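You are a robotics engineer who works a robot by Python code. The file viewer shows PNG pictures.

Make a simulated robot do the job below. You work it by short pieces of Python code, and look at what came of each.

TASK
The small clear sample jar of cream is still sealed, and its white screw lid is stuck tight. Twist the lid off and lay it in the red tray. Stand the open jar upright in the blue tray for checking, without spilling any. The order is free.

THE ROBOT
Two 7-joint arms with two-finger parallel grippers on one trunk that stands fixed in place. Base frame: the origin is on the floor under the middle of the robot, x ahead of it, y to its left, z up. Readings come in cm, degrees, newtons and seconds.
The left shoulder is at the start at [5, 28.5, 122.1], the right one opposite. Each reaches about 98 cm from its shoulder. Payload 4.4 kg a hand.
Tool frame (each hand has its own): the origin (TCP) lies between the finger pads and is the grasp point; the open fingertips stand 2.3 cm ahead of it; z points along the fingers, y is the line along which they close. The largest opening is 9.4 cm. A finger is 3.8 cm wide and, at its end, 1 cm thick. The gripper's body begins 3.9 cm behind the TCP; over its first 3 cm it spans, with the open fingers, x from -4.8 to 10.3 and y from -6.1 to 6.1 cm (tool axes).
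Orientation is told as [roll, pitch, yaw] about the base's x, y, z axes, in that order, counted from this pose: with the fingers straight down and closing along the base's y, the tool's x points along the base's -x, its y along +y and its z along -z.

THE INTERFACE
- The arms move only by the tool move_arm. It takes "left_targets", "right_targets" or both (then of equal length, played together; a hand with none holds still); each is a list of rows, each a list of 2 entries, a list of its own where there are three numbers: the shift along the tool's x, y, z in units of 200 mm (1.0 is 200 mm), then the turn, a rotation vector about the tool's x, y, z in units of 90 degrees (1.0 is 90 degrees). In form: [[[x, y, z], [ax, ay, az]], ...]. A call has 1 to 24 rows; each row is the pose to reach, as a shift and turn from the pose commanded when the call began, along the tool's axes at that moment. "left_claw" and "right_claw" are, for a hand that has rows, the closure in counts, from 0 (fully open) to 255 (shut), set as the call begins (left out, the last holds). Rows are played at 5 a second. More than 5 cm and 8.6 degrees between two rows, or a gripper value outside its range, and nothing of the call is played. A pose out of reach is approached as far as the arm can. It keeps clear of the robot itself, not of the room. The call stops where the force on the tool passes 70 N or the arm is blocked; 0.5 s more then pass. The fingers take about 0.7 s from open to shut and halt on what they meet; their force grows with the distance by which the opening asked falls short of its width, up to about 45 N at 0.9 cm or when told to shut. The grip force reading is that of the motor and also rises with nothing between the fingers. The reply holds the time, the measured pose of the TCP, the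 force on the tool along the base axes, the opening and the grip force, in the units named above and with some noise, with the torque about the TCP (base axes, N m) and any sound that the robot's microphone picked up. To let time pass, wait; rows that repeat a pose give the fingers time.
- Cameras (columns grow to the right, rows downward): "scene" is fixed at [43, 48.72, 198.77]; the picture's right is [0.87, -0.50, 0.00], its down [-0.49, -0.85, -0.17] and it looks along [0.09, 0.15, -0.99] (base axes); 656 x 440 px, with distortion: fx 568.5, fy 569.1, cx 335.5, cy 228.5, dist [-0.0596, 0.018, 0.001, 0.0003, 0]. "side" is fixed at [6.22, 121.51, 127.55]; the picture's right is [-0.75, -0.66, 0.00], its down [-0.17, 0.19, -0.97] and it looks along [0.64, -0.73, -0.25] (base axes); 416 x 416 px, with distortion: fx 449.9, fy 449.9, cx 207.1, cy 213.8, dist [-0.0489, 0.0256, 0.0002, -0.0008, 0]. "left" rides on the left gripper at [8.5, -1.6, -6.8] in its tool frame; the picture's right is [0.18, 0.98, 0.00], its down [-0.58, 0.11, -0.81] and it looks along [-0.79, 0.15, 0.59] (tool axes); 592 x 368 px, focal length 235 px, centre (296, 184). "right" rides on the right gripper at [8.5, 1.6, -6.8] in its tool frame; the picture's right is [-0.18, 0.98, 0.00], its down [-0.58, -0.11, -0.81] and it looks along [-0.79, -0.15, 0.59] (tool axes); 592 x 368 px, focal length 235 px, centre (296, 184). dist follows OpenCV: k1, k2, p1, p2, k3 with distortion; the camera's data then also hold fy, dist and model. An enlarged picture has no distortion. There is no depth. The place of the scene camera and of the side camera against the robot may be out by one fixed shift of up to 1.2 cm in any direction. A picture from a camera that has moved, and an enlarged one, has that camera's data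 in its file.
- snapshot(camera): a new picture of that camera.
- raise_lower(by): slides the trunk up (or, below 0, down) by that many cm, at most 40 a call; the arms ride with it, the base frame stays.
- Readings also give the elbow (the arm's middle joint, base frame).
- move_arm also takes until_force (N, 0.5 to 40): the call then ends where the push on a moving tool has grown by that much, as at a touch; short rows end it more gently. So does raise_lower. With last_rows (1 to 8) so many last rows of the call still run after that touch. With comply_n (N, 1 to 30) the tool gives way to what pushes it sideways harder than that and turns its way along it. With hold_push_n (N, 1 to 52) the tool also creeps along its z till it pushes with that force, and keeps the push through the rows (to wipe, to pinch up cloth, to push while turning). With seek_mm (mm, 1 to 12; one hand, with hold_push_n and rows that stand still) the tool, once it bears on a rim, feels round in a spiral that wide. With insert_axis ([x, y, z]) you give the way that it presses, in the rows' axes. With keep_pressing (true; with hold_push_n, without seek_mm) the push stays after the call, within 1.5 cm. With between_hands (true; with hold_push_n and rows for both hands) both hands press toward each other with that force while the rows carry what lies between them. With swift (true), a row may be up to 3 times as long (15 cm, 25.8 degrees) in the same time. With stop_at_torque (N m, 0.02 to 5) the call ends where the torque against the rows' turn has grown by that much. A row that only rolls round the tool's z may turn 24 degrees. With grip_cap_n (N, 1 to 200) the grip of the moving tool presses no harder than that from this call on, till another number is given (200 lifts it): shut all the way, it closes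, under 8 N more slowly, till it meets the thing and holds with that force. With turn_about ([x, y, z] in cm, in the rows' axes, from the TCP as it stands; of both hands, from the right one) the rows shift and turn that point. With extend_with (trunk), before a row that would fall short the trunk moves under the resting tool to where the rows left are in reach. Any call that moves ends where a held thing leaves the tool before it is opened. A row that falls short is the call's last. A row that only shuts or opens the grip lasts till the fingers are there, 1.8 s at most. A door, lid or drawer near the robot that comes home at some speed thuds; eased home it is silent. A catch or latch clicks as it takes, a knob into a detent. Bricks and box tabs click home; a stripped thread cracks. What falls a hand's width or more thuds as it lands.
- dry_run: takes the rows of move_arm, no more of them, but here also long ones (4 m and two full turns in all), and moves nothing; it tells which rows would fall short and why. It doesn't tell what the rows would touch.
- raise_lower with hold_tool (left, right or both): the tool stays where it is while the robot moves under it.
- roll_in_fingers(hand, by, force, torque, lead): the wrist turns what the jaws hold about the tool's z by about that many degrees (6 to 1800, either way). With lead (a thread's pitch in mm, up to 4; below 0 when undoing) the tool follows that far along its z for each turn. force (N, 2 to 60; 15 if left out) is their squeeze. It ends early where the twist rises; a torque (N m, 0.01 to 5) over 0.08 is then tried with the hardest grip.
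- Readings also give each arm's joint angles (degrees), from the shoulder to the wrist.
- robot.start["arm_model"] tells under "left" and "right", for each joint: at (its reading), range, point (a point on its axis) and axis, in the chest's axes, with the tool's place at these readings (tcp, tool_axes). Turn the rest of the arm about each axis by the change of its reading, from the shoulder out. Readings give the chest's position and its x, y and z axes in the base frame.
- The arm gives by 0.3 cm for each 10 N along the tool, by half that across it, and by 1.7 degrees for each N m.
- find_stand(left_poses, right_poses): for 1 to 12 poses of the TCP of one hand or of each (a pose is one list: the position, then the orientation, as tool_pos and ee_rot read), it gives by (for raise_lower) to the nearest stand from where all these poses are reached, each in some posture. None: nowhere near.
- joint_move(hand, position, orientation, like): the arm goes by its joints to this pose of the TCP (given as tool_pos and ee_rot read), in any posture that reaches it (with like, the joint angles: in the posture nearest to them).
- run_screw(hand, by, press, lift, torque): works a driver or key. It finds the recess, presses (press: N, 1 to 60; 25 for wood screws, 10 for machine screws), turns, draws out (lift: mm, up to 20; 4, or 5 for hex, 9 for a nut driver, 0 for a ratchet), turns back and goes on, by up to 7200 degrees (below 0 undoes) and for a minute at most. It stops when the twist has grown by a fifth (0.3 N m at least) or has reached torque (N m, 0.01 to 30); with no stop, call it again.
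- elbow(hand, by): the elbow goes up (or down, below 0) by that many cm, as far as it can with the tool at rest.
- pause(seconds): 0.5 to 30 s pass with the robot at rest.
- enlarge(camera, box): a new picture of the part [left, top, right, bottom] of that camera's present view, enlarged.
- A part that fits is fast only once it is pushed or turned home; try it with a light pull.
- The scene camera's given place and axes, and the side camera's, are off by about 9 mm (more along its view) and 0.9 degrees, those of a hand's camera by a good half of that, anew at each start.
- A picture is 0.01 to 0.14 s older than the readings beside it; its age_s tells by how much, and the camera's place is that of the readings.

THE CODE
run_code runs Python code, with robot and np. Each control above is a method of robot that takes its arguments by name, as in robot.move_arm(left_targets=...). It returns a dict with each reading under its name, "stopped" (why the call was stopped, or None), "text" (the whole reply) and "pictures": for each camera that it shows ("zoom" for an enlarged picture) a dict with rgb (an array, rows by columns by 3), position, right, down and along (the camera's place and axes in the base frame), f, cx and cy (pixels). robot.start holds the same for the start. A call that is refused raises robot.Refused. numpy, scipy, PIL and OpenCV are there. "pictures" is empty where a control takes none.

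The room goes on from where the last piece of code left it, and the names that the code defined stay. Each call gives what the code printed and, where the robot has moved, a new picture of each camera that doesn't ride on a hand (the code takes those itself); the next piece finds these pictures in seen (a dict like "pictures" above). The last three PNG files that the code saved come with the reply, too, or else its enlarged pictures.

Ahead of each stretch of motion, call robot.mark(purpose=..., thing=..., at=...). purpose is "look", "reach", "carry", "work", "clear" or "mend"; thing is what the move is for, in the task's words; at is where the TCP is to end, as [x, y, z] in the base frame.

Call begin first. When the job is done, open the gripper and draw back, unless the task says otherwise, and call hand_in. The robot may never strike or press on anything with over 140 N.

Request:
begin()

```text
The code runs in /workdir/runs/start0.
time_s: 0.0
left_tool_pos: [38.2, 49.29, 120.9]
left_ee_rot: [0.0, 0.1, 0.0]
left_wrist_force: [0.2, -0.5, 0.1]
left_wrist_torque: [0.0, -0.02, -0.01]
left_finger_gap: 9.39
left_gripper_force: 0.1
left_joint angles: [16.6, 98.2, 3.1, 124.0, 107.9, -101.6, 34.9]
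left_elbow: [5.13, 69.93, 128.43]
right_tool_pos: [50.8, 5.55, 116.34]
right_ee_rot: [0.0, 0.0, 0.0]
right_wrist_force: [-0.4, 0.9, -0.8]
right_wrist_torque: [-0.01, 0.02, 0.0]
right_finger_gap: 9.39
right_gripper_force: 0.2
right_joint angles: [89.3, 8.6, -74.7, 95.6, -89.2, 105.2, -92.9]
right_elbow: [46.83, -32.86, 122.23]
trunk travel left (down, up): [-30.0, 26.3]
chest position: [0.03, -0.07, 122.14]
chest axes: [[1.0, 0.0, 0.0], [0.0, 1.0, 0.0], [0.0, 0.0, 1.0]]
at 0 s; pictures: scene, side
```

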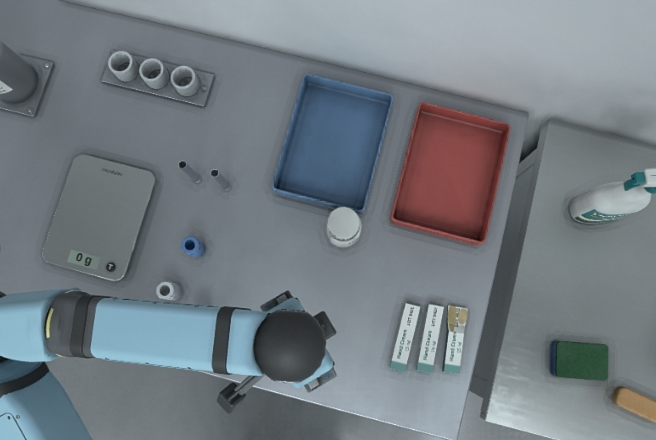

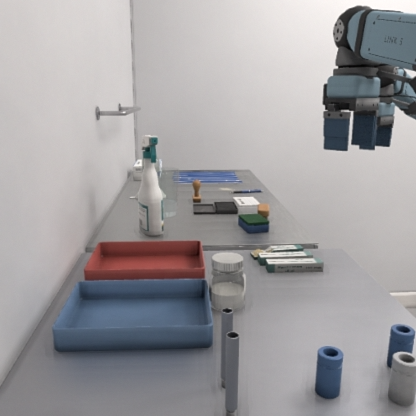

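```python
import json
s=robot.start
for k,v in s.items():
    if k=='pictures':
        for c,p in v.items(): print(c,{kk:(vv if kk!='rgb' else vv.shape) for kk,vv in p.items()})
    else: print(k,v)
from PIL import Image
a=robot.enlarge(camera='scene',box=[300,180,400,270])
b=robot.enlarge(camera='side',box=[185,240,275,330])
for r in (a,b):
    for c,p in r['pictures'].items(): print(c,{kk:(vv if kk!='rgb' else vv.shape) for kk,vv in p.items()})
```

```text
stopped None
text time_s: 0.0
left_tool_pos: [38.2, 49.29, 120.9]
left_ee_rot: [0.0, 0.1, 0.0]
left_wrist_force: [0.2, -0.5, 0.1]
left_wrist_torque: [0.0, -0.02, -0.01]
left_finger_gap: 9.39
left_gripper_force: 0.1
left_joint angles: [16.6, 98.2, 3.1, 124.0, 107.9, -101.6, 34.9]
left_elbow: [5.13, 69.93, 128.43]
right_tool_pos: [50.8, 5.55, 116.34]
right_ee_rot: [0.0, 0.0, 0.0]
right_wrist_force: [-0.4, 0.9, -0.8]
right_wrist_torque: [-0.01, 0.02, 0.0]
right_finger_gap: 9.39
right_gripper_force: 0.2
right_joint angles: [89.3, 8.6, -74.7, 95.6, -89.2, 105.2, -92.9]
right_elbow: [46.83, -32.86, 122.23]
trunk travel left (down, up): [-30.0, 26.3]
chest position: [0.03, -0.07, 122.14]
chest axes: [[1.0, 0.0, 0.0], [0.0, 1.0, 0.0], [0.0, 0.0, 1.0]]
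time_s 0.0
left_tool_pos [38.2, 49.29, 120.9]
left_ee_rot [0.0, 0.1, 0.0]
left_wrist_force [0.2, -0.5, 0.1]
left_wrist_torque [0.0, -0.02, -0.01]
left_finger_gap 9.39
left_gripper_force 0.1
left_joint angles [16.6, 98.2, 3.1, 124.0, 107.9, -101.6, 34.9]
left_elbow [5.13, 69.93, 128.43]
right_tool_pos [50.8, 5.55, 116.34]
right_ee_rot [0.0, 0.0, 0.0]
right_wrist_force [-0.4, 0.9, -0.8]
right_wrist_torque [-0.01, 0.02, 0.0]
right_finger_gap 9.39
right_gripper_force 0.2
right_joint angles [89.3, 8.6, -74.7, 95.6, -89.2, 105.2, -92.9]
right_elbow [46.83, -32.86, 122.23]
trunk travel left (down, up) [-30.0, 26.3]
chest position [0.03, -0.07, 122.14]
chest axes [[1.0, 0.0, 0.0], [0.0, 1.0, 0.0], [0.0, 0.0, 1.0]]
scene {'position': array([ 43.  ,  48.72, 198.77]), 'right': array([ 0.8659, -0.5003,  0.    ]), 'down': array([-0.493 , -0.8532, -0.1705]), 'along': array([ 0.0853,  0.1476, -0.9854]), 'f': 568.5, 'cx': 335.5, 'cy': 228.5, 'fy': 569.1, 'dist': array([-0.0596,  0.018 ,  0.001 ,  0.0003,  0.    ]), 'model': 'radial', 'age_s': 0.118, 'rgb': (440, 656, 3)}
right {'position': array([ 42.25,   7.12, 123.34]), 'right': array([0.1842, 0.9829, 0.    ]), 'down': array([ 0.58  , -0.1088,  0.8073]), 'along': array([ 0.7935, -0.1486, -0.5901]), 'f': 235.4, 'cx': 296.0, 'cy': 184.0, 'age_s': 0.12, 'rgb': (368, 592, 3)}
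left {'position': array([ 29.73,  47.66, 127.96]), 'right': array([-1.854e-01,  9.827e-01,  2.000e-04]), 'down': array([0.5814, 0.1095, 0.8062]), 'along': array([ 0.7922,  0.1496, -0.5917]), 'f': 235.4, 'cx': 296.0, 'cy': 184.0, 'age_s': 0.133, 'rgb': (368, 592, 3)}
side {'position': array([  6.22, 121.51, 127.55]), 'right': array([-0.7512, -0.6601,  0.    ]), 'down': array([-0.1672,  0.1903, -0.9674]), 'along': array([ 0.6385, -0.7267, -0.2533]), 'f': 449.9, 'cx': 207.1, 'cy': 213.8, 'fy': 449.9, 'dist': array([-0.0489,  0.0256,  0.0002, -0.0008,  0.    ]), 'model': 'radial', 'age_s': 0.12, 'rgb': (416, 416, 3)}
arm_model {'left': {'at': [16.58, 98.24, 3.05, 124.01, 107.93, -101.61, 34.86], 'range': [[-66.0, 170.0], [-23.0, 147.0], [-147.0, 147.0], [2.0, 144.0], [-164.0, 164.0], [-115.0, 115.0], [-172.0, 172.0]], 'point': [[5.0, 20.94, 0.0], [5.0, 28.5, 0.0], [4.48, 40.97, 1.73], [5.17, 70.05, 6.44], [16.44, 64.52, 9.62], [38.3, 49.29, 15.1], [38.3, 49.29, 9.6]], 'axis': [[0.0, -1.0, 0.0], [0.9584, 0.0, 0.2854], [0.0409, -0.9897, -0.1373], [0.3331, 0.1431, -0.932], [-0.8038, 0.5598, -0.2013], [-0.5715, -0.8206, 0.0], [-0.0001, 0.0001, 1.0]], 'slides': [False, False, False, False, False, False, False], 'tcp': [38.3, 49.29, -1.1], 'tool_axes': [[-1.0, 0.0, -0.0001], [0.0, 1.0, -0.0001], [0.0001, -0.0001, -1.0]]}, 'right': {'at': [89.3, 8.57, -74.67, 95.59, -89.19, 105.22, -92.95], 'range': [[-66.0, 170.0], [-23.0, 147.0], [-147.0, 147.0], [2.0, 144.0], [-164.0, 164.0], [-115.0, 115.0], [-172.0, 172.0]], 'point': [[5.0, -20.94, 0.0], [5.0, -28.5, 0.0], [17.46, -30.38, -0.15], [46.82, -32.85, 0.02], [49.46, -20.63, 3.41], [50.81, 5.58, 10.55], [50.81, 5.58, 5.05]], 'axis': [[0.0, -1.0, 0.0], [-0.0122, 0.0, -0.9999], [0.9888, -0.149, -0.0121], [-0.0276, -0.2614, 0.9648], [0.0498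, 0.9636, 0.2626], [-0.9987, 0.0516, 0.0001], [-0.0001, 0.0, -1.0]], 'slides': [False, False, False, False, False, False, False], 'tcp': [50.81, 5.58, -5.65], 'tool_axes': [[-1.0, 0.0002, 0.0001], [0.0002, 1.0, 0.0], [-0.0001, 0.0, -1.0]]}}
zoom {'position': array([ 43.  ,  48.72, 198.77]), 'right': array([ 0.8659, -0.5003,  0.    ]), 'down': array([-0.493 , -0.8532, -0.1705]), 'along': array([ 0.0853,  0.1476, -0.9854]), 'f': 2803.3, 'cx': 256.3, 'cy': 239.3, 'age_s': 0.118, 'rgb': (444, 656, 3)}
zoom {'position': array([  6.22, 121.51, 127.55]), 'right': array([-0.7512, -0.6601,  0.    ]), 'down': array([-0.1672,  0.1903, -0.9674]), 'along': array([ 0.6385, -0.7267, -0.2533]), 'f': 2067.6, 'cx': 102.1, 'cy': -120.4, 'age_s': 0.12, 'rgb': (416, 416, 3)}
at 0 s; pictures: 002_zoom.png, 003_zoom.png
```

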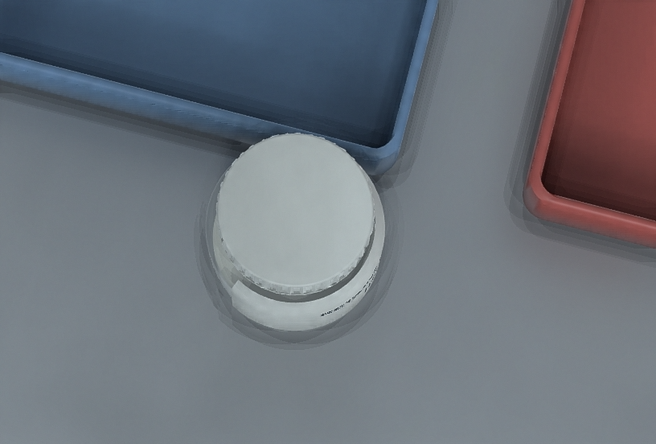

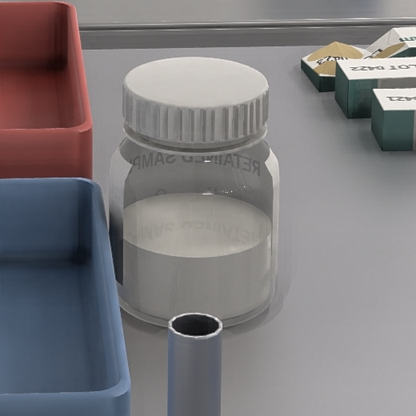

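```python
import cv2
from PIL import Image
def save(p,name,scale=1):
    im=Image.fromarray(p['rgb'])
    if scale!=1: im=im.resize((int(im.width*scale),int(im.height*scale)),Image.LANCZOS)
    im.save(name)
P0=robot.start['pictures']
l=robot.snapshot(camera='left')['pictures']['left']
r=robot.snapshot(camera='right')['pictures']['right']
save(l,'l.png',2);save(r,'r.png',2);save(P0['scene'],'s.png',2)
```

```text
at 0 s; pictures: l.png, r.png, s.png
```

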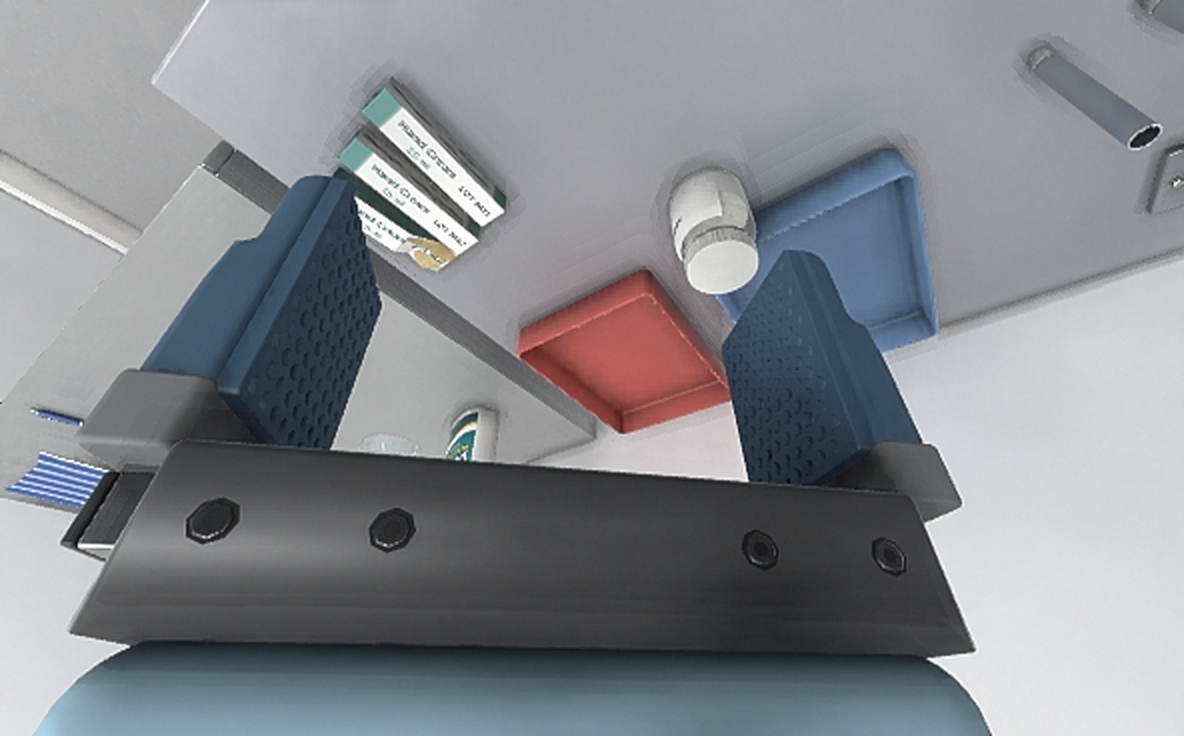

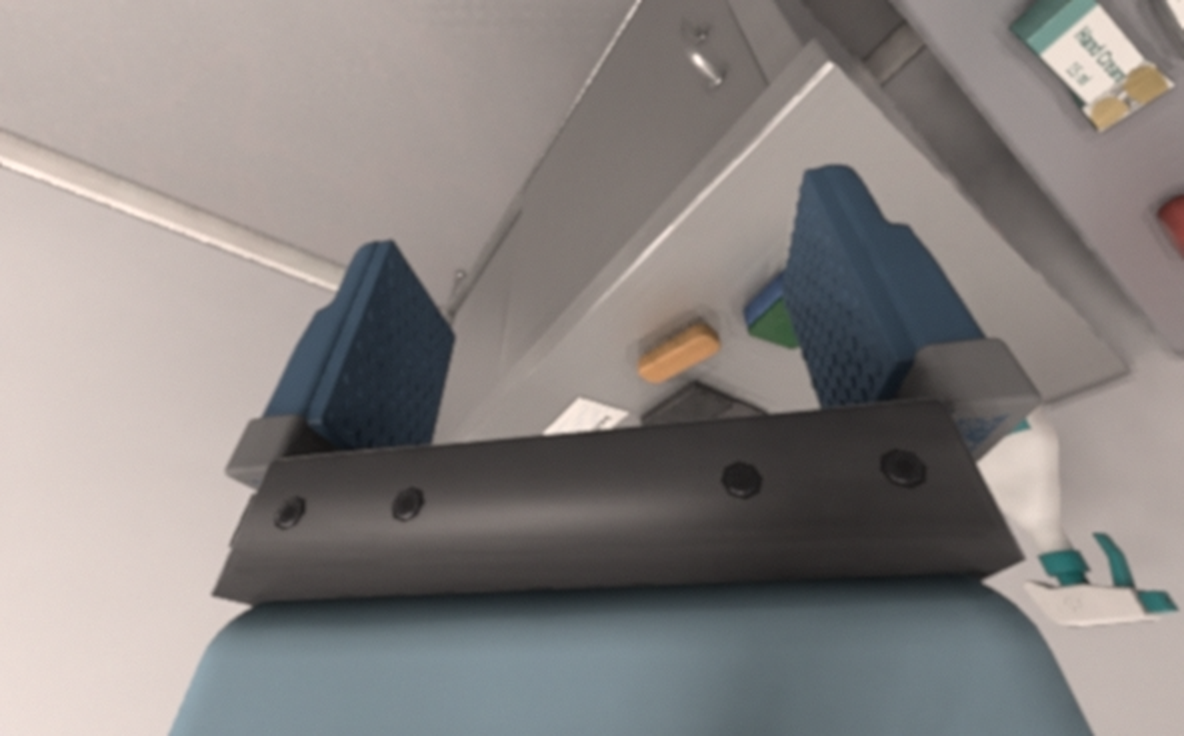

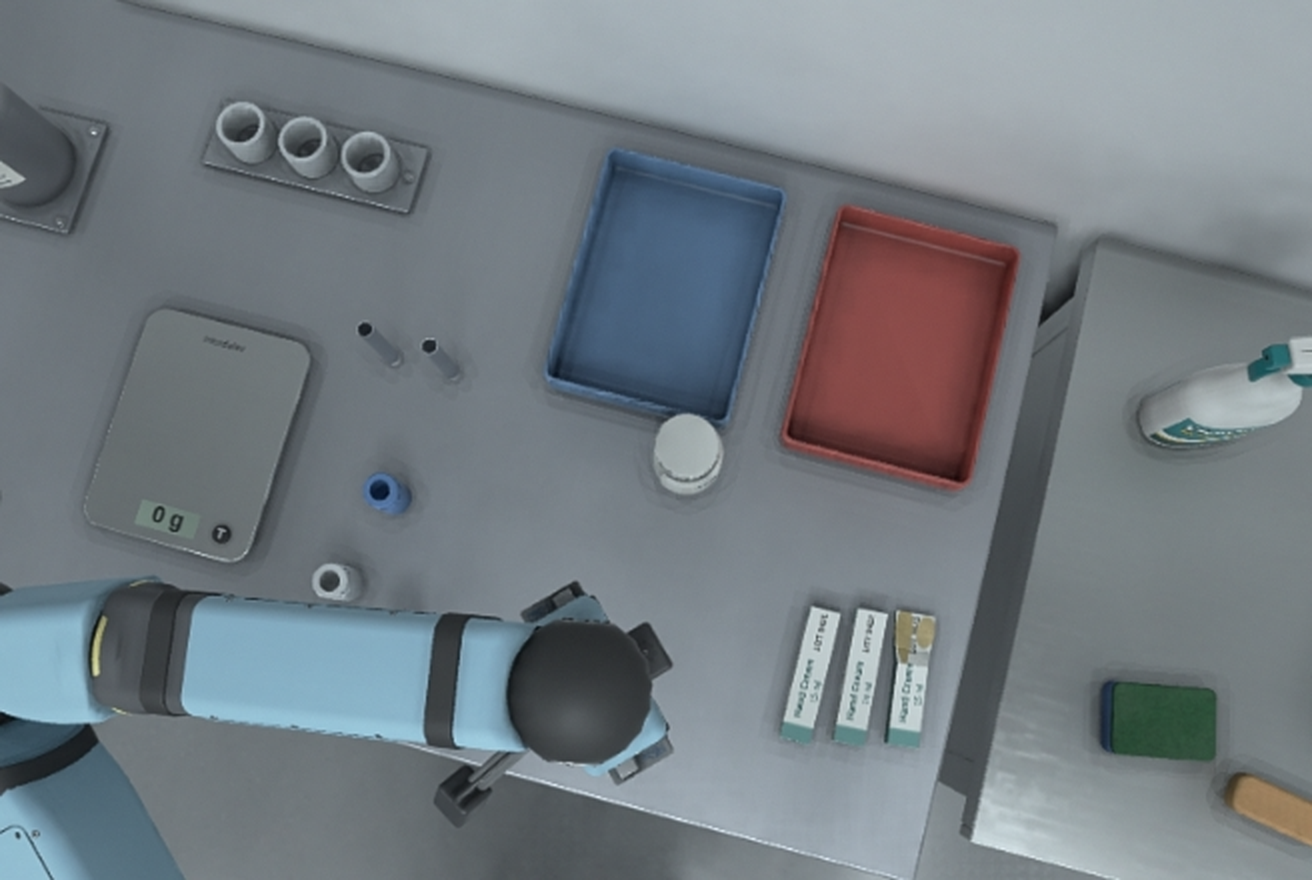

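```python
def ray(p,u,v):
    fy=p.get('fy',p['f'])
    if 'dist' in p and p['dist'] is not None:
        K=np.array([[p['f'],0,p['cx']],[0,fy,p['cy']],[0,0,1.]])
        x,y=cv2.undistortPoints(np.array([[[u,v]]],float),K,np.array(p['dist'],float))[0,0]
    else: x=(u-p['cx'])/p['f'];y=(v-p['cy'])/fy
    d=np.array(p['along'])+x*np.array(p['right'])+y*np.array(p['down'])
    return np.array(p['position'],float),d/np.linalg.norm(d)
def tri(*rays):
    A=np.zeros((3,3));b=np.zeros(3)
    for o,d in rays:
        M=np.eye(3)-np.outer(d,d);A+=M;b+=M@o
    X=np.linalg.solve(A,b)
    return X.round(2),[round(float(np.linalg.norm(np.cross(X-o,d))),2) for o,d in rays]
def onz(p,u,v,z):
    o,d=ray(p,u,v);return (o+d*(z-o[2])/d[2]).round(2)
def proj(p,X):
    X=np.array(X,float)-p['position']
    c=np.array([X@p['right'],X@p['down'],X@p['along']])
    fy=p.get('fy',p['f'])
    K=np.array([[p['f'],0,p['cx']],[0,fy,p['cy']],[0,0,1.]])
    return cv2.projectPoints(c.reshape(1,1,3),np.zeros(3),np.zeros(3),K,np.array(p.get('dist',np.zeros(5)),float))[0][0,0]
za=a['pictures']['zoom'];zb=b['pictures']['zoom']
zl=robot.enlarge(camera='left',box=[310,70,410,160])['pictures']['zoom']
save(zl,'zl.png',1.5)
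print({k:v for k,v in zl.items() if k!='rgb'},zl['rgb'].shape)
print(tri(ray(za,295,210),ray(zb,196,81),ray(l,722/2,266/2)))
print(tri(ray(za,295,210),ray(zb,196,81)))
print(tri(ray(za,295,210),ray(l,722/2,266/2)))
zs=robot.enlarge(camera='side',box=[40,220,260,416])['pictures']['zoom']; save(zs,'zs.png',2.5)
zc=robot.enlarge(camera='scene',box=[260,60,530,260])['pictures']['zoom']; save(zc,'zc.png',2)
print(zs['rgb'].shape,zc['rgb'].shape)
```

```text
{'position': array([ 29.73,  47.66, 127.96]), 'right': array([-1.854e-01,  9.827e-01,  2.000e-04]), 'down': array([0.5814, 0.1095, 0.8062]), 'along': array([ 0.7922,  0.1496, -0.5917]), 'f': 962.4, 'cx': 34.3, 'cy': 466.1, 'age_s': 0.133} (368, 592, 3)
(array([53.02, 63.07, 99.64]), [0.78, 0.37, 0.7])
(array([ 52.94,  63.48, 100.19]), [0.39, 0.39])
(array([53.71, 63.67, 97.87]), [0.44, 0.44])
(416, 416, 3) (444, 656, 3)
at 0 s; pictures: zl.png, zs.png, zc.png
```

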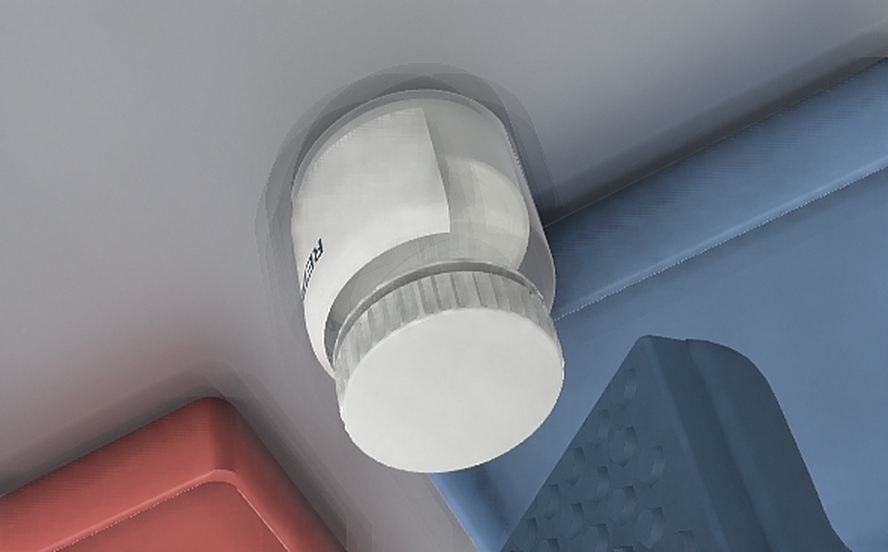

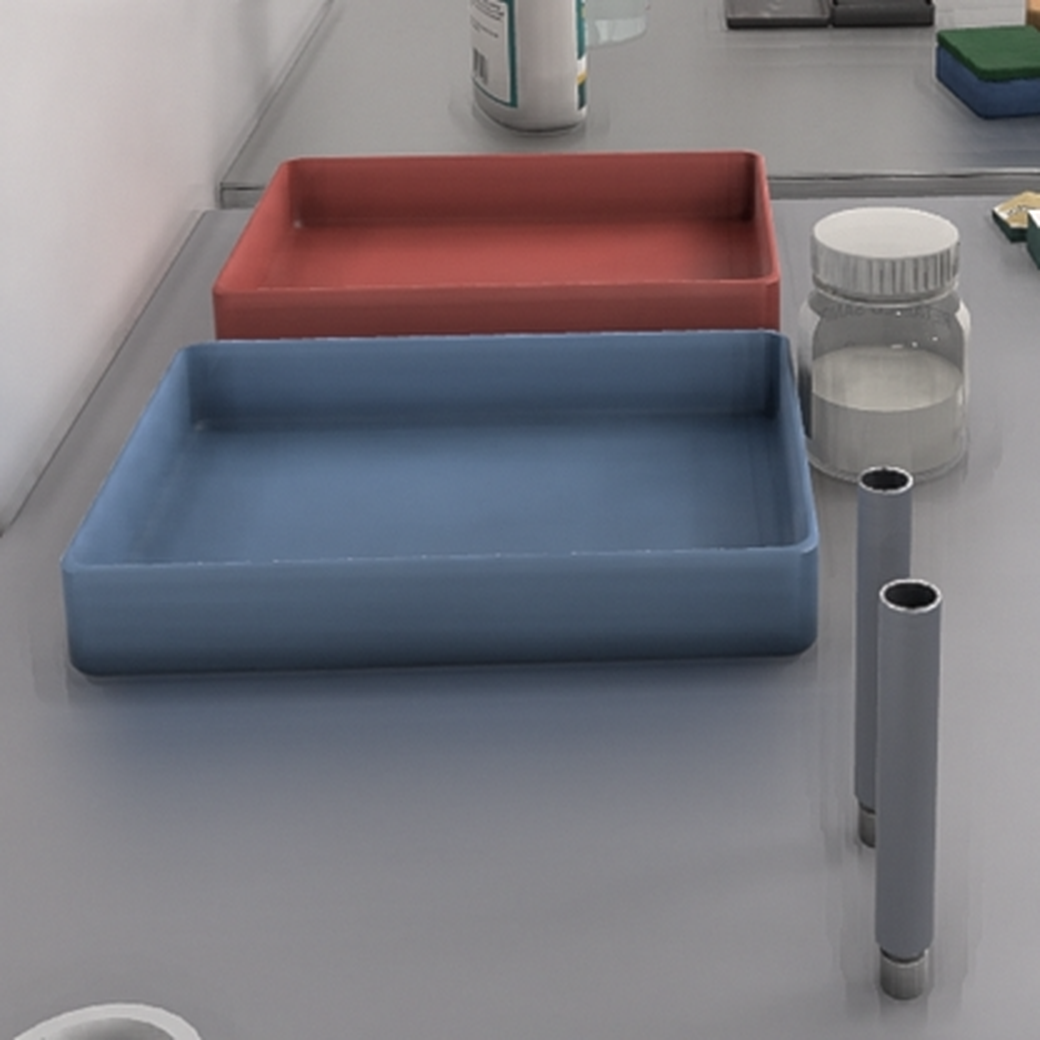

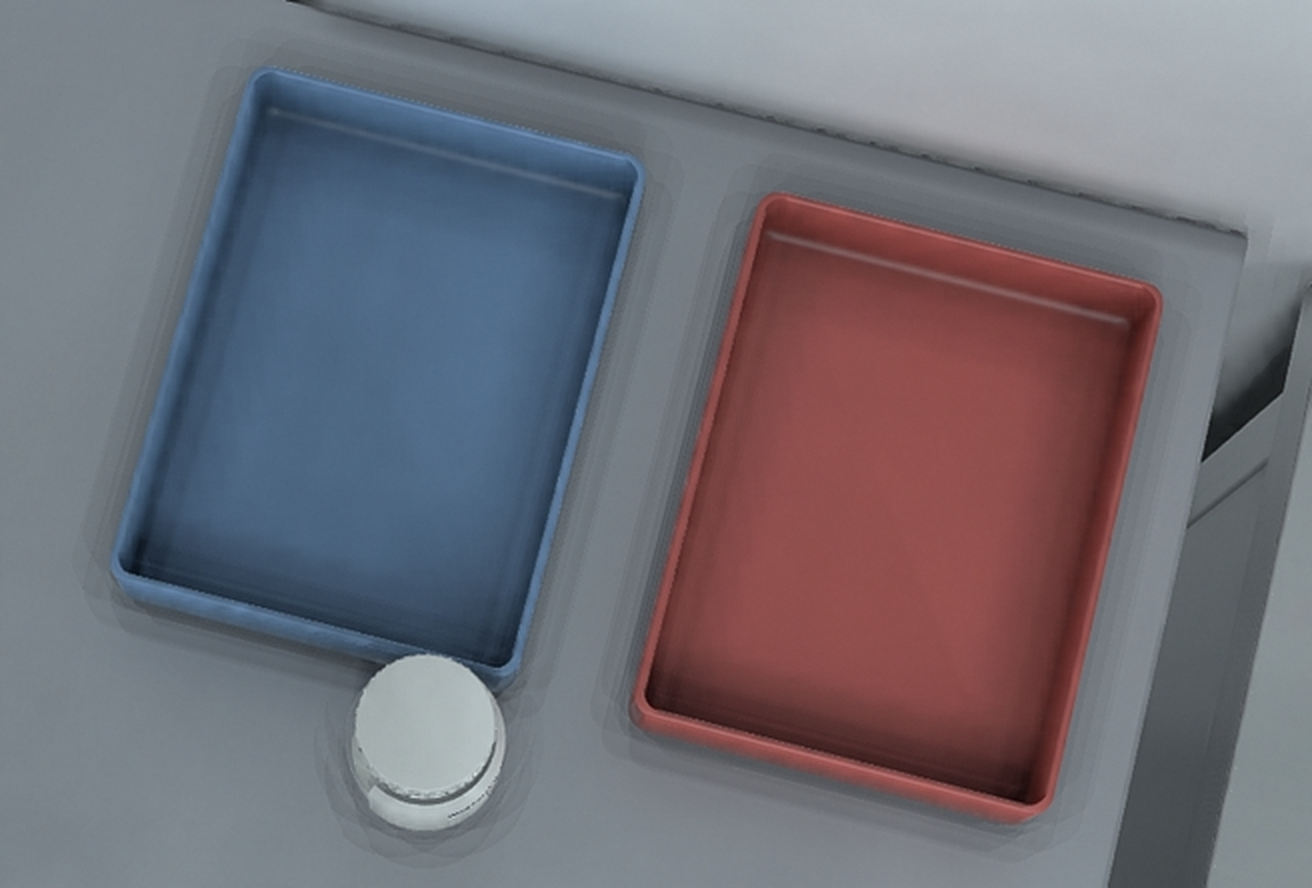

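```python
from scipy.optimize import least_squares
from scipy.spatial.transform import Rotation as Rot
sc=P0['scene'];sd=P0['side']
z1=robot.enlarge(camera='side',box=[310,60,416,166])['pictures']['zoom']; save(z1,'z1.png',2)
z2=robot.enlarge(camera='left',box=[240,0,592,230])['pictures']['zoom']; save(z2,'z2.png',2)
z3=robot.enlarge(camera='scene',box=[200,270,380,420])['pictures']['zoom']; save(z3,'z3.png',2)
for nm,X in dict(lt1=[38.2,49.29+4.7,120.9-2.3],lt2=[38.2,49.29-4.7,120.9-2.3],rt1=[50.8,5.55+4.7,116.34-2.3],rt2=[50.8,5.55-4.7,116.34-2.3]).items():
    print(nm,proj(z1,X)*2)
print(proj(z3,[38.2,49.29,122.14+15.1])*2, proj(z3,[29.73,47.66,127.96])*2)
```

```text
lt1 [195.02014564 738.85306818]
lt2 [381.04646217 700.28942635]
rt1 [429.13365273 721.42801093]
rt2 [538.01940131 697.07863167]
[680.17893368 440.01733435] [392.56049272 705.96457185]
at 0 s; pictures: z1.png, z2.png, z3.png
```

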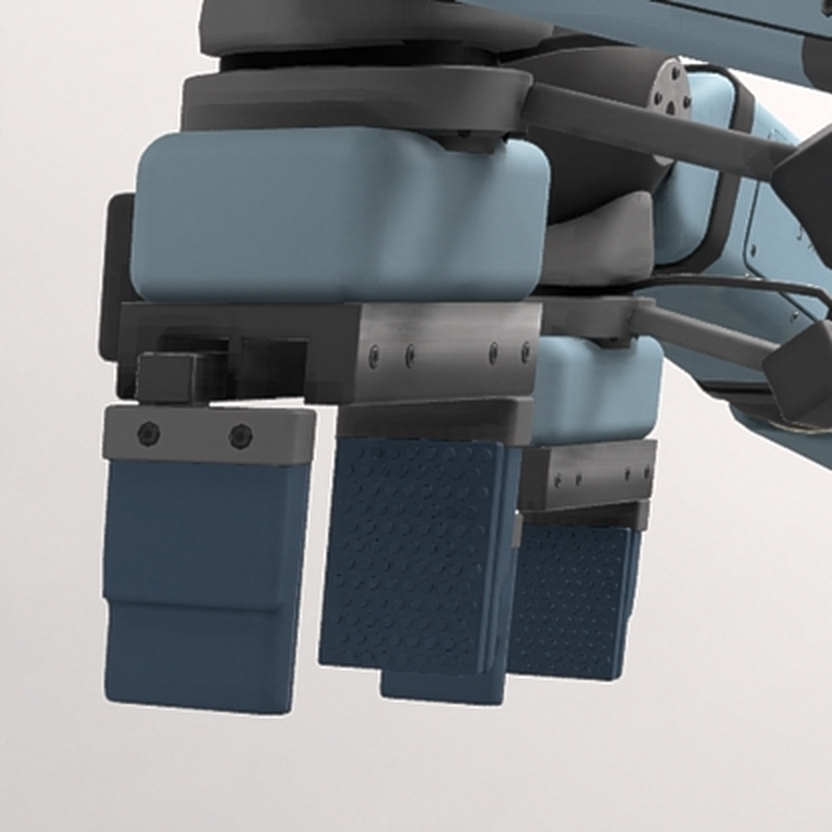

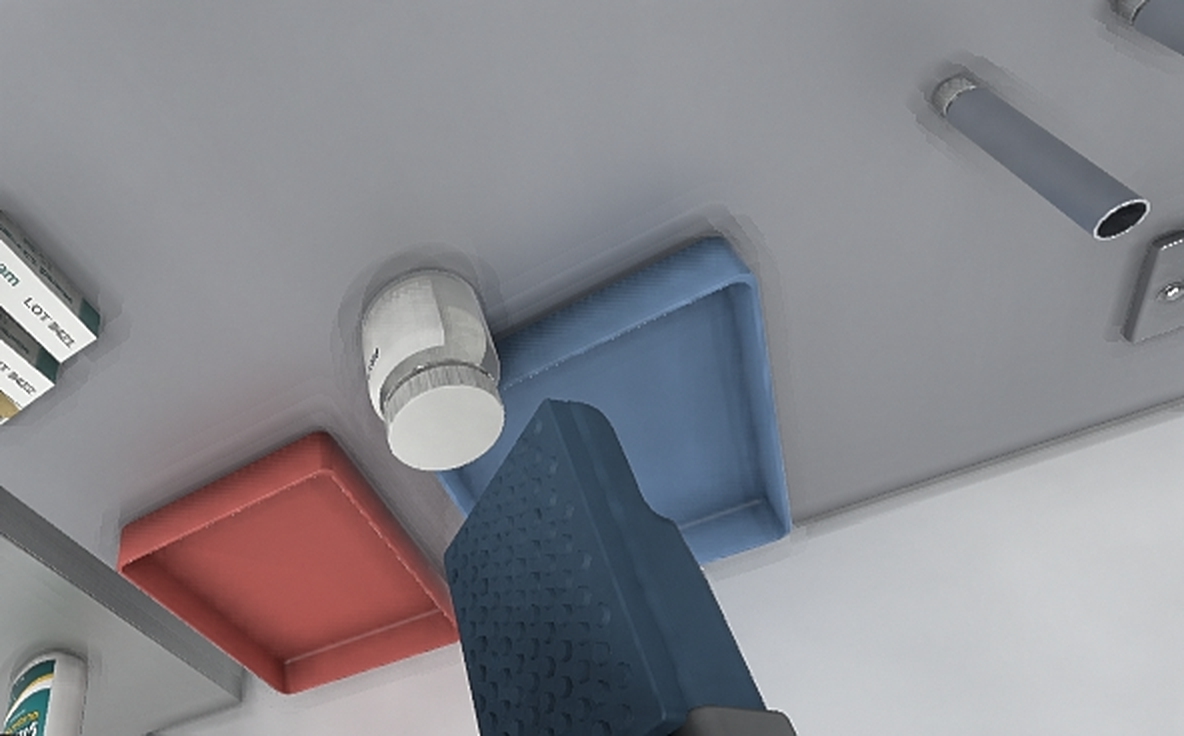

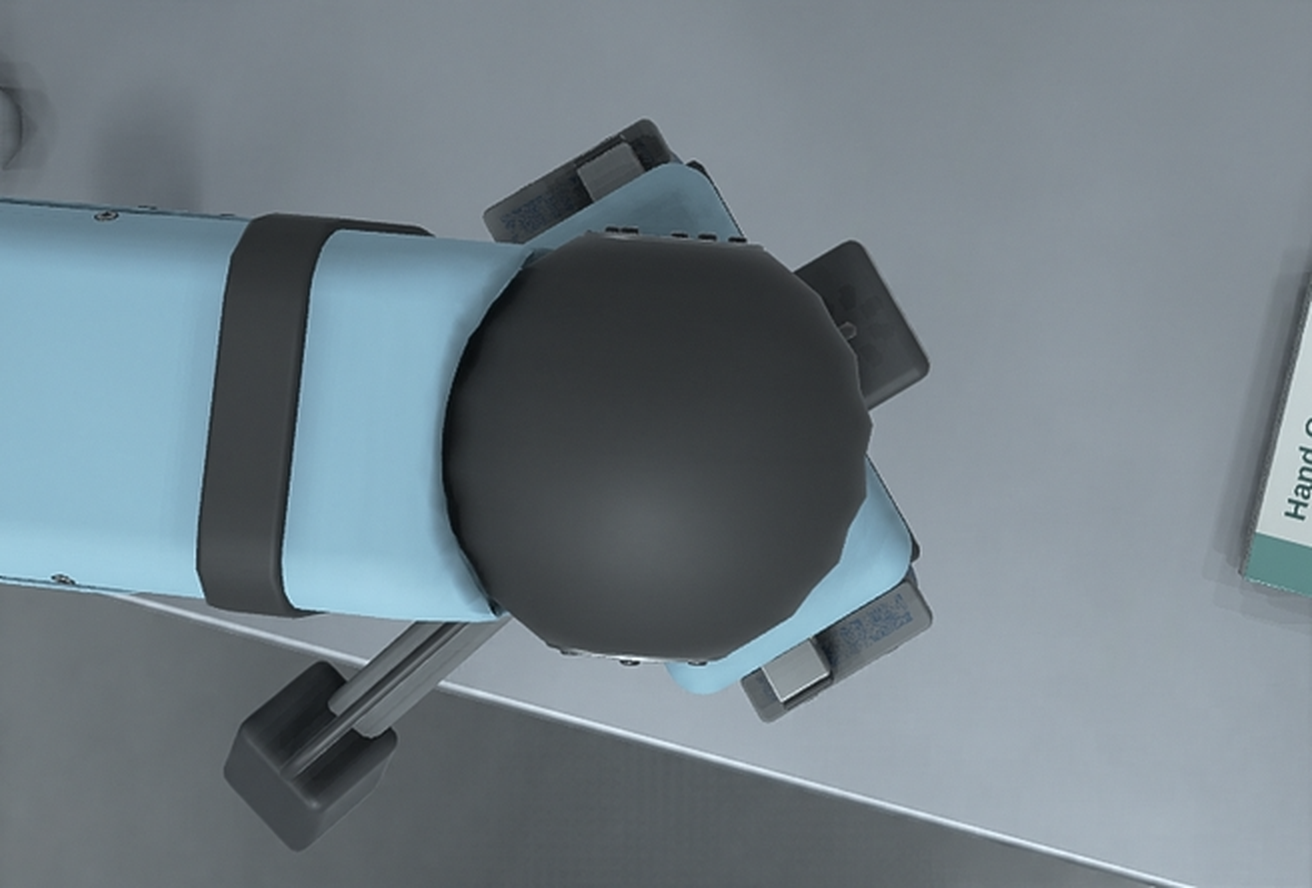

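```python
def adj(p,t):
    R=Rot.from_rotvec(np.radians(t[3:])).as_matrix()
    q=dict(p);q['position']=p['position']+t[:3]
    for k in('right','down','along'): q[k]=R@p[k]
    return q
# obs: name -> list of (cam, pic, u, v, sigma_px)
O={
'lid':[('sc',za,295,210,3),('sd',zb,196,81,3),('l',zl,452/1.5,388/1.5,3)],
'bNL':[('sc',zc,113/2,574/2,2.5),('sd',zs,817/2.5,545/2.5,2.5),('l',z2,754/2,276/2,2)],
'bNR':[('sc',zc,513/2,676/2,2.5),('sd',zs,783/2.5,332/2.5,2.5)],
'bFR':[('sc',zc,642/2,162/2,2.5),('sd',zs,185/2.5,347/2.5,2.5)],
'bFL':[('sc',zc,256/2,69/2,2.5),('sd',zs,65/2.5,564/2.5,2.5),('l',z2,789/2,535/2,2)],
'rNL':[('sc',zc,638/2,710/2,2.5),('sd',zs,778/2.5,279/2.5,2.5),('l',z2,326/2,470/2,2)],
'rNR':[('sc',zc,1045/2,812/2,2.5),('sd',zs,760/2.5,152/2.5,2.5),('l',z2,119/2,569/2,2)],
'rFR':[('sc',zc,1160/2,290/2,2.5),('sd',zs,287/2.5,160/2.5,2.5),('l',z2,286/2,692/2,2)],
'rFL':[('sc',zc,766/2,195/2,2.5),('sd',zs,216/2.5,290/2.5,2.5)],
't1':[('sc',sc,430/2,346/2,.7),('sd',zs,885/2.5,480/2.5,1),('l',z2,1121/2,219/2,1)],
't2':[('sc',sc,365/2,329/2,.7),('sd',zs,910/2.5,595/2.5,1)],
}
Kn=[('sd',z1,319/2,663/2,[38.2+1.9,49.29-4.7,118.6],2),('sd',z1,480/2,673/2,[38.2-1.9,49.29-4.7,118.6],2),
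('sd',z1,105/2,701/2,[38.2+1.9,49.29+5.6,118.6],3),('sd',z1,288/2,714/2,[38.2-1.9,49.29+5.2,118.6],4),
('sd',z1,615/2,679/2,[50.8-1.9,5.55-4.7,114.04],2),('sd',z1,381/2,698/2,[50.8+1.9,5.55+5.6,114.04],3),
('sc',z3,657/2,446/2,[38.25,49.29,137.2],3),('sc',z3,710/2,419/2,[38.2,49.29,124.2],2)]
names=list(O)
X0=np.array([tri(*[ray(p,u,v) for c,p,u,v,s_ in O[n]])[0] for n in names])
ci={'sc':0,'sd':1,'l':2}
def res(x):
    T=x[:18].reshape(3,6);X=x[18:].reshape(-1,3);r=[]
    for n,Xi in zip(names,X):
        for c,p,u,v,s_ in O[n]: r+=list((proj(adj(p,T[ci[c]]),Xi)-[u,v])/s_)
    for c,p,u,v,Xi,s_ in Kn: r+=list((proj(adj(p,T[ci[c]]),Xi)-[u,v])/s_)
    r+=list(T[0]/[.8,.8,1,.6,.6,.6])+list(T[1]/[.9,.9,.8,.6,.6,.6])+list(T[2]/[.3,.3,.3,.35,.35,.35])
    z=X[1:9,2]; r+=list((z-z.mean())/0.1)
    return np.array(r)
sol=least_squares(res,np.r_[np.zeros(18),X0.ravel()])
T=sol.x[:18].reshape(3,6);print(T.round(2),sol.cost)
XX=dict(zip(names,sol.x[18:].reshape(-1,3).round(2)))
for n in names:print(n,XX[n])
print(sol.fun.round(1))
cov=np.linalg.inv(sol.jac.T@sol.jac);print(np.sqrt(np.diag(cov))[18:21])
```

```text
[[ 0.96  0.39 -0.65 -0.49  0.59 -0.17]
 [-0.49  0.37 -0.65  0.13 -0.26  0.39]
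 [ 0.26  0.34 -0.08  0.12 -0.13 -0.02]] 7.345721510621413
lid [53.3  63.19 99.13]
bNL [45.45 76.32 94.2 ]
bNR [57.95 63.87 94.16]
bFR [74.48 80.65 94.18]
bFL [62.06 92.89 94.22]
rNL [61.84 59.85 94.18]
rNR [74.28 47.6  94.19]
rFR [90.86 64.29 94.19]
rFL [78.4  76.62 94.2 ]
t1 [ 37.95  82.09 101.08]
t2 [ 33.73  86.34 101.1 ]
[ 0.5  0.5  0.2  0.4  0.8  0.4 -0.4 -0.3 -0.2 -0.2 -0.4 -0.5 -0.2 -0.2
  0.1 -0.7 -0.1  0.2 -0.2 -0.2  0.2  0.2 -0.2  0.5 -0.2 -0.2  0.4  0.
  0.1 -0.5  0.5 -0.3 -0.1 -0.1 -0.3 -0.4 -0.2 -0.5  0.   0.2 -0.1  0.1
  0.2  0.4  0.1  0.1 -0.1  0.2 -0.6 -0.   0.1  0.  -0.2  0.2 -0.1  0.1
 -0.1 -0.  -0.1  0.  -0.1  0.2  0.4  0.1 -0.2 -0.1 -0.1 -0.   0.2 -0.2
  0.6 -0.4 -0.4 -0.3  1.2  0.5 -0.6 -0.8  1.  -0.3 -0.5  0.4 -0.8  0.2
 -0.4  0.7  0.9  1.1 -0.3  0.3 -0.4 -0.1  0.1 -0.3 -0.1  0.3 -0.1 -0.
 -0.   0.1]
[0.2012687  0.20572127 0.25021747]
at 0 s; pictures: none, as the robot has not moved
```

```python
SC=lambda p:adj(p,T[0]);SD=lambda p:adj(p,T[1]);LC=lambda p:adj(p,T[2])
J=XX['lid']
def side_meas(p,u,v,ref=J):
    o,d=ray(p,u,v);n=ref-o;n[2]=0;n/=np.linalg.norm(n)
    t=((ref-o)@n)/(d@n);X=o+t*d;lat=np.array([n[1],-n[0],0])
    return round((X-ref)@lat,2),round(X[2],2)
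zb_=SD(zb)
for nm,(u,v) in dict(lidL=(123,84),lidR=(269,82),lidbotL=(123,121),lidbotR=(268,120),neckL=(125,134),neckR=(268,134),shL=(109,168),shR=(280,170),botR=(274,292),creamR=(272,224)).items(): print(nm,side_meas(zb_,u,v))
for z in (90,90.5,91): print(z,onz(zb_,196,328,z), np.linalg.norm(onz(zb_,196,328,z)[:2]-J[:2]))
print('tube foot',tri(ray(SD(zs),872/2.5,838/2.5),ray(LC(z2),953/2,95/2),ray(SC(sc),453/2,375/2)))
print('tray foot',tri(ray(SD(zs),808/2.5,650/2.5),ray(LC(z2),716/2,238/2)))
print('lid d',np.linalg.norm(onz(SC(za),217,210,99.1)-onz(SC(za),373,210,99.1)))
tz=90.5
for nm,(u,v,z) in dict(box1a=(812,606,tz+2.5),box1b=(782,735,tz+2.5),box3a=(934,614,tz+2.5),box3b=(920,740,tz+2.5),blue=(381,490,tz+5),white=(330,581,tz+5),edge1=(400,742,tz),edge2=(915,878,tz),corner=(1056,226,tz),scale=(312,350,tz+2),scale2=(240,560,tz+2),spray=(1180,420,tz)).items(): print(nm,onz(SC(sc),u/2,v/2,z))
print(tri(ray(SC(sc),381/2,490/2),ray(SD(sd),330,352)),tri(ray(SC(sc),330/2,581/2),ray(SD(sd),402,329)))
```

```text
lidL (np.float64(-2.85), np.float64(99.01))
lidR (np.float64(2.8), np.float64(99.16))
lidbotL (np.float64(-2.85), np.float64(97.48))
lidbotR (np.float64(2.78), np.float64(97.6))
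neckL (np.float64(-2.78), np.float64(96.94))
neckR (np.float64(2.79), np.float64(97.02))
shL (np.float64(-3.41), np.float64(95.51))
shR (np.float64(3.28), np.float64(95.52))
botR (np.float64(3.13), np.float64(90.32))
creamR (np.float64(3.01), np.float64(93.24))
90 [51.65 65.16 90.  ] 2.569708154635462
90.5 [51.02 65.93 90.5 ] 3.56454765713688
91 [50.4  66.69 91.  ] 4.545327270945403
tube foot (array([38.03, 82.2 , 90.14]), [0.17, 0.06, 0.19])
tray foot (array([45.81, 76.3 , 90.26]), [0.01, 0.01])
lid d 5.592968800199053
box1a [56.24 45.43 93.  ]
box1b [47.9  36.89 93.  ]
box3a [65.55 39.14 93.  ]
box3b [58.45 30.19 93.  ]
blue [27.37 74.28 95.5 ]
white [19.45 69.29 95.5 ]
edge1 [17.  53.8 90.5]
edge2 [51.9  19.48 90.5 ]
corner [97.17 65.09 90.5 ]
scale [27.42 90.41 92.5 ]
scale2 [12.25 75.89 92.5 ]
spray [96.82 42.5  90.5 ]
(array([27.5 , 74.25, 95.78]), [0.08, 0.08]) (array([20.6 , 68.67, 99.13]), [0.29, 0.29])
at 0 s; pictures: none, as the robot has not moved
```

```python
R0=np.diag([-1.,1,-1])
def RM(rpy): return Rot.from_euler('xyz',rpy,degrees=True).as_matrix()@R0
def RPY(R): return Rot.from_matrix(R@R0.T).as_euler('xyz',degrees=True)
def rotz(a): return Rot.from_euler('z',a,degrees=True).as_matrix()
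last=dict(robot.start)
CMD={h:(np.array(last[h+'_tool_pos'],float),RM(last[h+'_ee_rot'])) for h in('left','right')}
def meas(h,r=None):
    r=r or last
    return np.array(r[h+'_tool_pos'],float),RM(r[h+'_ee_rot'])
def rows(h,poses,base=None):
    p0,Rb=base or CMD[h];out=[];prev=np.zeros(3)
    for p,R in poses:
        rv=Rot.from_matrix(Rb.T@R).as_rotvec();n=np.linalg.norm(rv)
        if n>1e-6:
            alt=rv*(1-2*np.pi/n)
            if np.linalg.norm(alt-prev)<np.linalg.norm(rv-prev): rv=alt
        prev=rv
        out.append([[float(x) for x in Rb.T@(np.array(p)-p0)/20],[float(x) for x in np.degrees(rv)/90]])
    return out
def prof(n,ramp=0.25):
    t=(np.arange(n)+.5)/n
    v=np.minimum(1,np.minimum(t,1-t)/ramp);v=np.sin(v*np.pi/2)
    return np.cumsum(v)/v.sum()
def bez(P,s):
    P=[np.array(p,float) for p in P]
    tt=np.linspace(0,1,400);Q=[np.tile(p,(400,1)) for p in P]
    while len(Q)>1: Q=[a_*(1-tt[:,None])+b_*tt[:,None] for a_,b_ in zip(Q[:-1],Q[1:])]
    Q=Q[0];L=np.r_[0,np.cumsum(np.linalg.norm(np.diff(Q,axis=0),axis=1))]
    if L[-1]<1e-9: return np.tile(P[0],(len(s),1))
    return np.stack([np.interp(np.array(s)*L[-1],L,Q[:,i]) for i in range(3)],1)
def steps(h,poses):
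    p,R=CMD[h];m=[0,0]
    for q,S in poses:
        m=[max(m[0],np.linalg.norm(q-p)),max(m[1],np.degrees(Rot.from_matrix(R.T@S).magnitude()))];p,R=q,S
    return np.round(m,2)
def go(left=None,right=None,show=True,**kw):
    global last
    if left: kw['left_targets']=rows('left',left)
    if right: kw['right_targets']=rows('right',right)
    r=robot.move_arm(**kw);last=r
    for h,ps in(('left',left),('right',right)):
        if ps:
            CMD[h]=(np.array(ps[-1][0],float),ps[-1][1]) if not r['stopped'] else meas(h,r)
    if show: print(r['text'])
    return r
def dry(left=None,right=None):
    kw={}
    if left: kw['left_targets']=rows('left',left)
    if right: kw['right_targets']=rows('right',right)
    r=robot.dry_run(**kw);print(r['text']);return r
n=22;s_=prof(n,.2)
pp=bez([CMD['left'][0],[50,60.2,118],[53.3,63.2,112],[53.3,63.2,105.5]],s_)
A1=[(p,RM([0,0,-150*x])) for p,x in zip(pp,s_)]
print(steps('left',A1));d=dry(left=A1);print({k:v for k,v in d.items() if k!='text'})
print(robot.find_stand(left_poses=[[53.3,63.2,100,0,0,-150],[44,46,111,0,0,-190],[72,58,93.5,0,0,90],[57,75,99,0,0,90]],right_poses=[[43.6,45.2,104,0,-90,62]]*4)['text'])
```

```text
[1.49 7.97]
every row is in reach
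{'stopped': None, 'every row is in reach': '', 'pictures': {}}
by: None
at 0 s; pictures: scene, side
```

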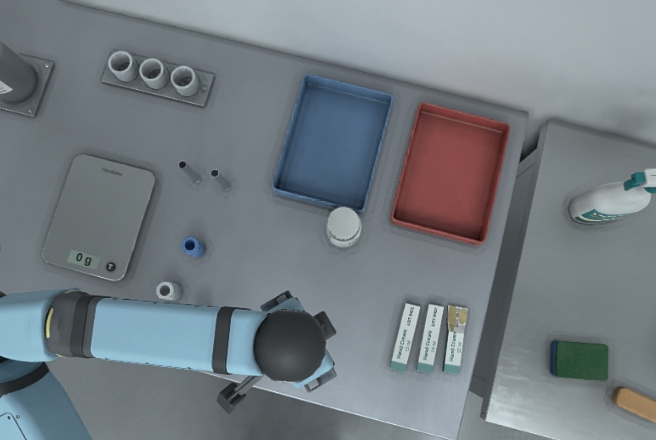

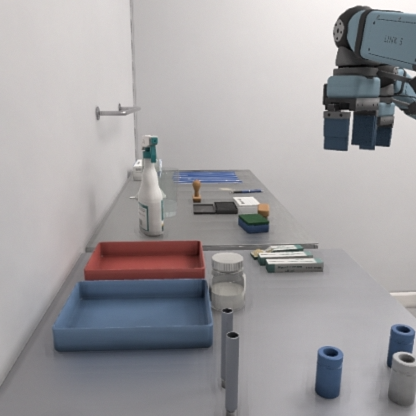

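```python
for p in [[53.3,63.2,100,0,0,-150],[44,46,111,0,0,170],[72,58,93.5,0,0,90],[57,75,99,0,0,90],[74,60,93.5,0,0,45]]:
    print('L',p,robot.find_stand(left_poses=[p])['text'])
for p in [[43.6,45.2,104,0,-90,62],[42,42,104,0,-90,62],[40,38,104,0,-90,62],[43.6,45.2,104,0,-90,75]]:
    print('R',p,robot.find_stand(right_poses=[p])['text'])
def slerp(Ra,Rb,s):
    rv=Rot.from_matrix(Rb@Ra.T).as_rotvec()
    return [Rot.from_rotvec(rv*x).as_matrix()@Ra for x in s]
s_=prof(18,.2)
B=list(zip(bez([CMD['right'][0],[38,20,108],[38,34,104],[43.6,45.2,104]],s_),slerp(CMD['right'][1],RM([0,-90,62]),s_)))
print(steps('right',B));dry(right=B)
```

```text
L [53.3, 63.2, 100, 0, 0, -150] by: 0.0
L [44, 46, 111, 0, 0, 170] by: 0.0
L [72, 58, 93.5, 0, 0, 90] by: -10.0
L [57, 75, 99, 0, 0, 90] by: 0.0
L [74, 60, 93.5, 0, 0, 45] by: -10.0
R [43.6, 45.2, 104, 0, -90, 62] by: None
R [42, 42, 104, 0, -90, 62] by: 0.0
R [40, 38, 104, 0, -90, 62] by: 0.0
R [43.6, 45.2, 104, 0, -90, 75] by: -10.0
[2.93 6.83]
right hand would fall short: row 14, 15, 16, 17, 18 (row 14: joint 2, 5 at its end (1 is at the shoulder); short by 2.6 cm and 6.0 degrees; no clear posture reaches the last pose from here; it does with the tool turned by [-9.0, 5.0, 11.0] degrees about the base axes; with extend_with the robot looks for a place from which the rows are in reach)
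at 0 s; pictures: scene, side
```

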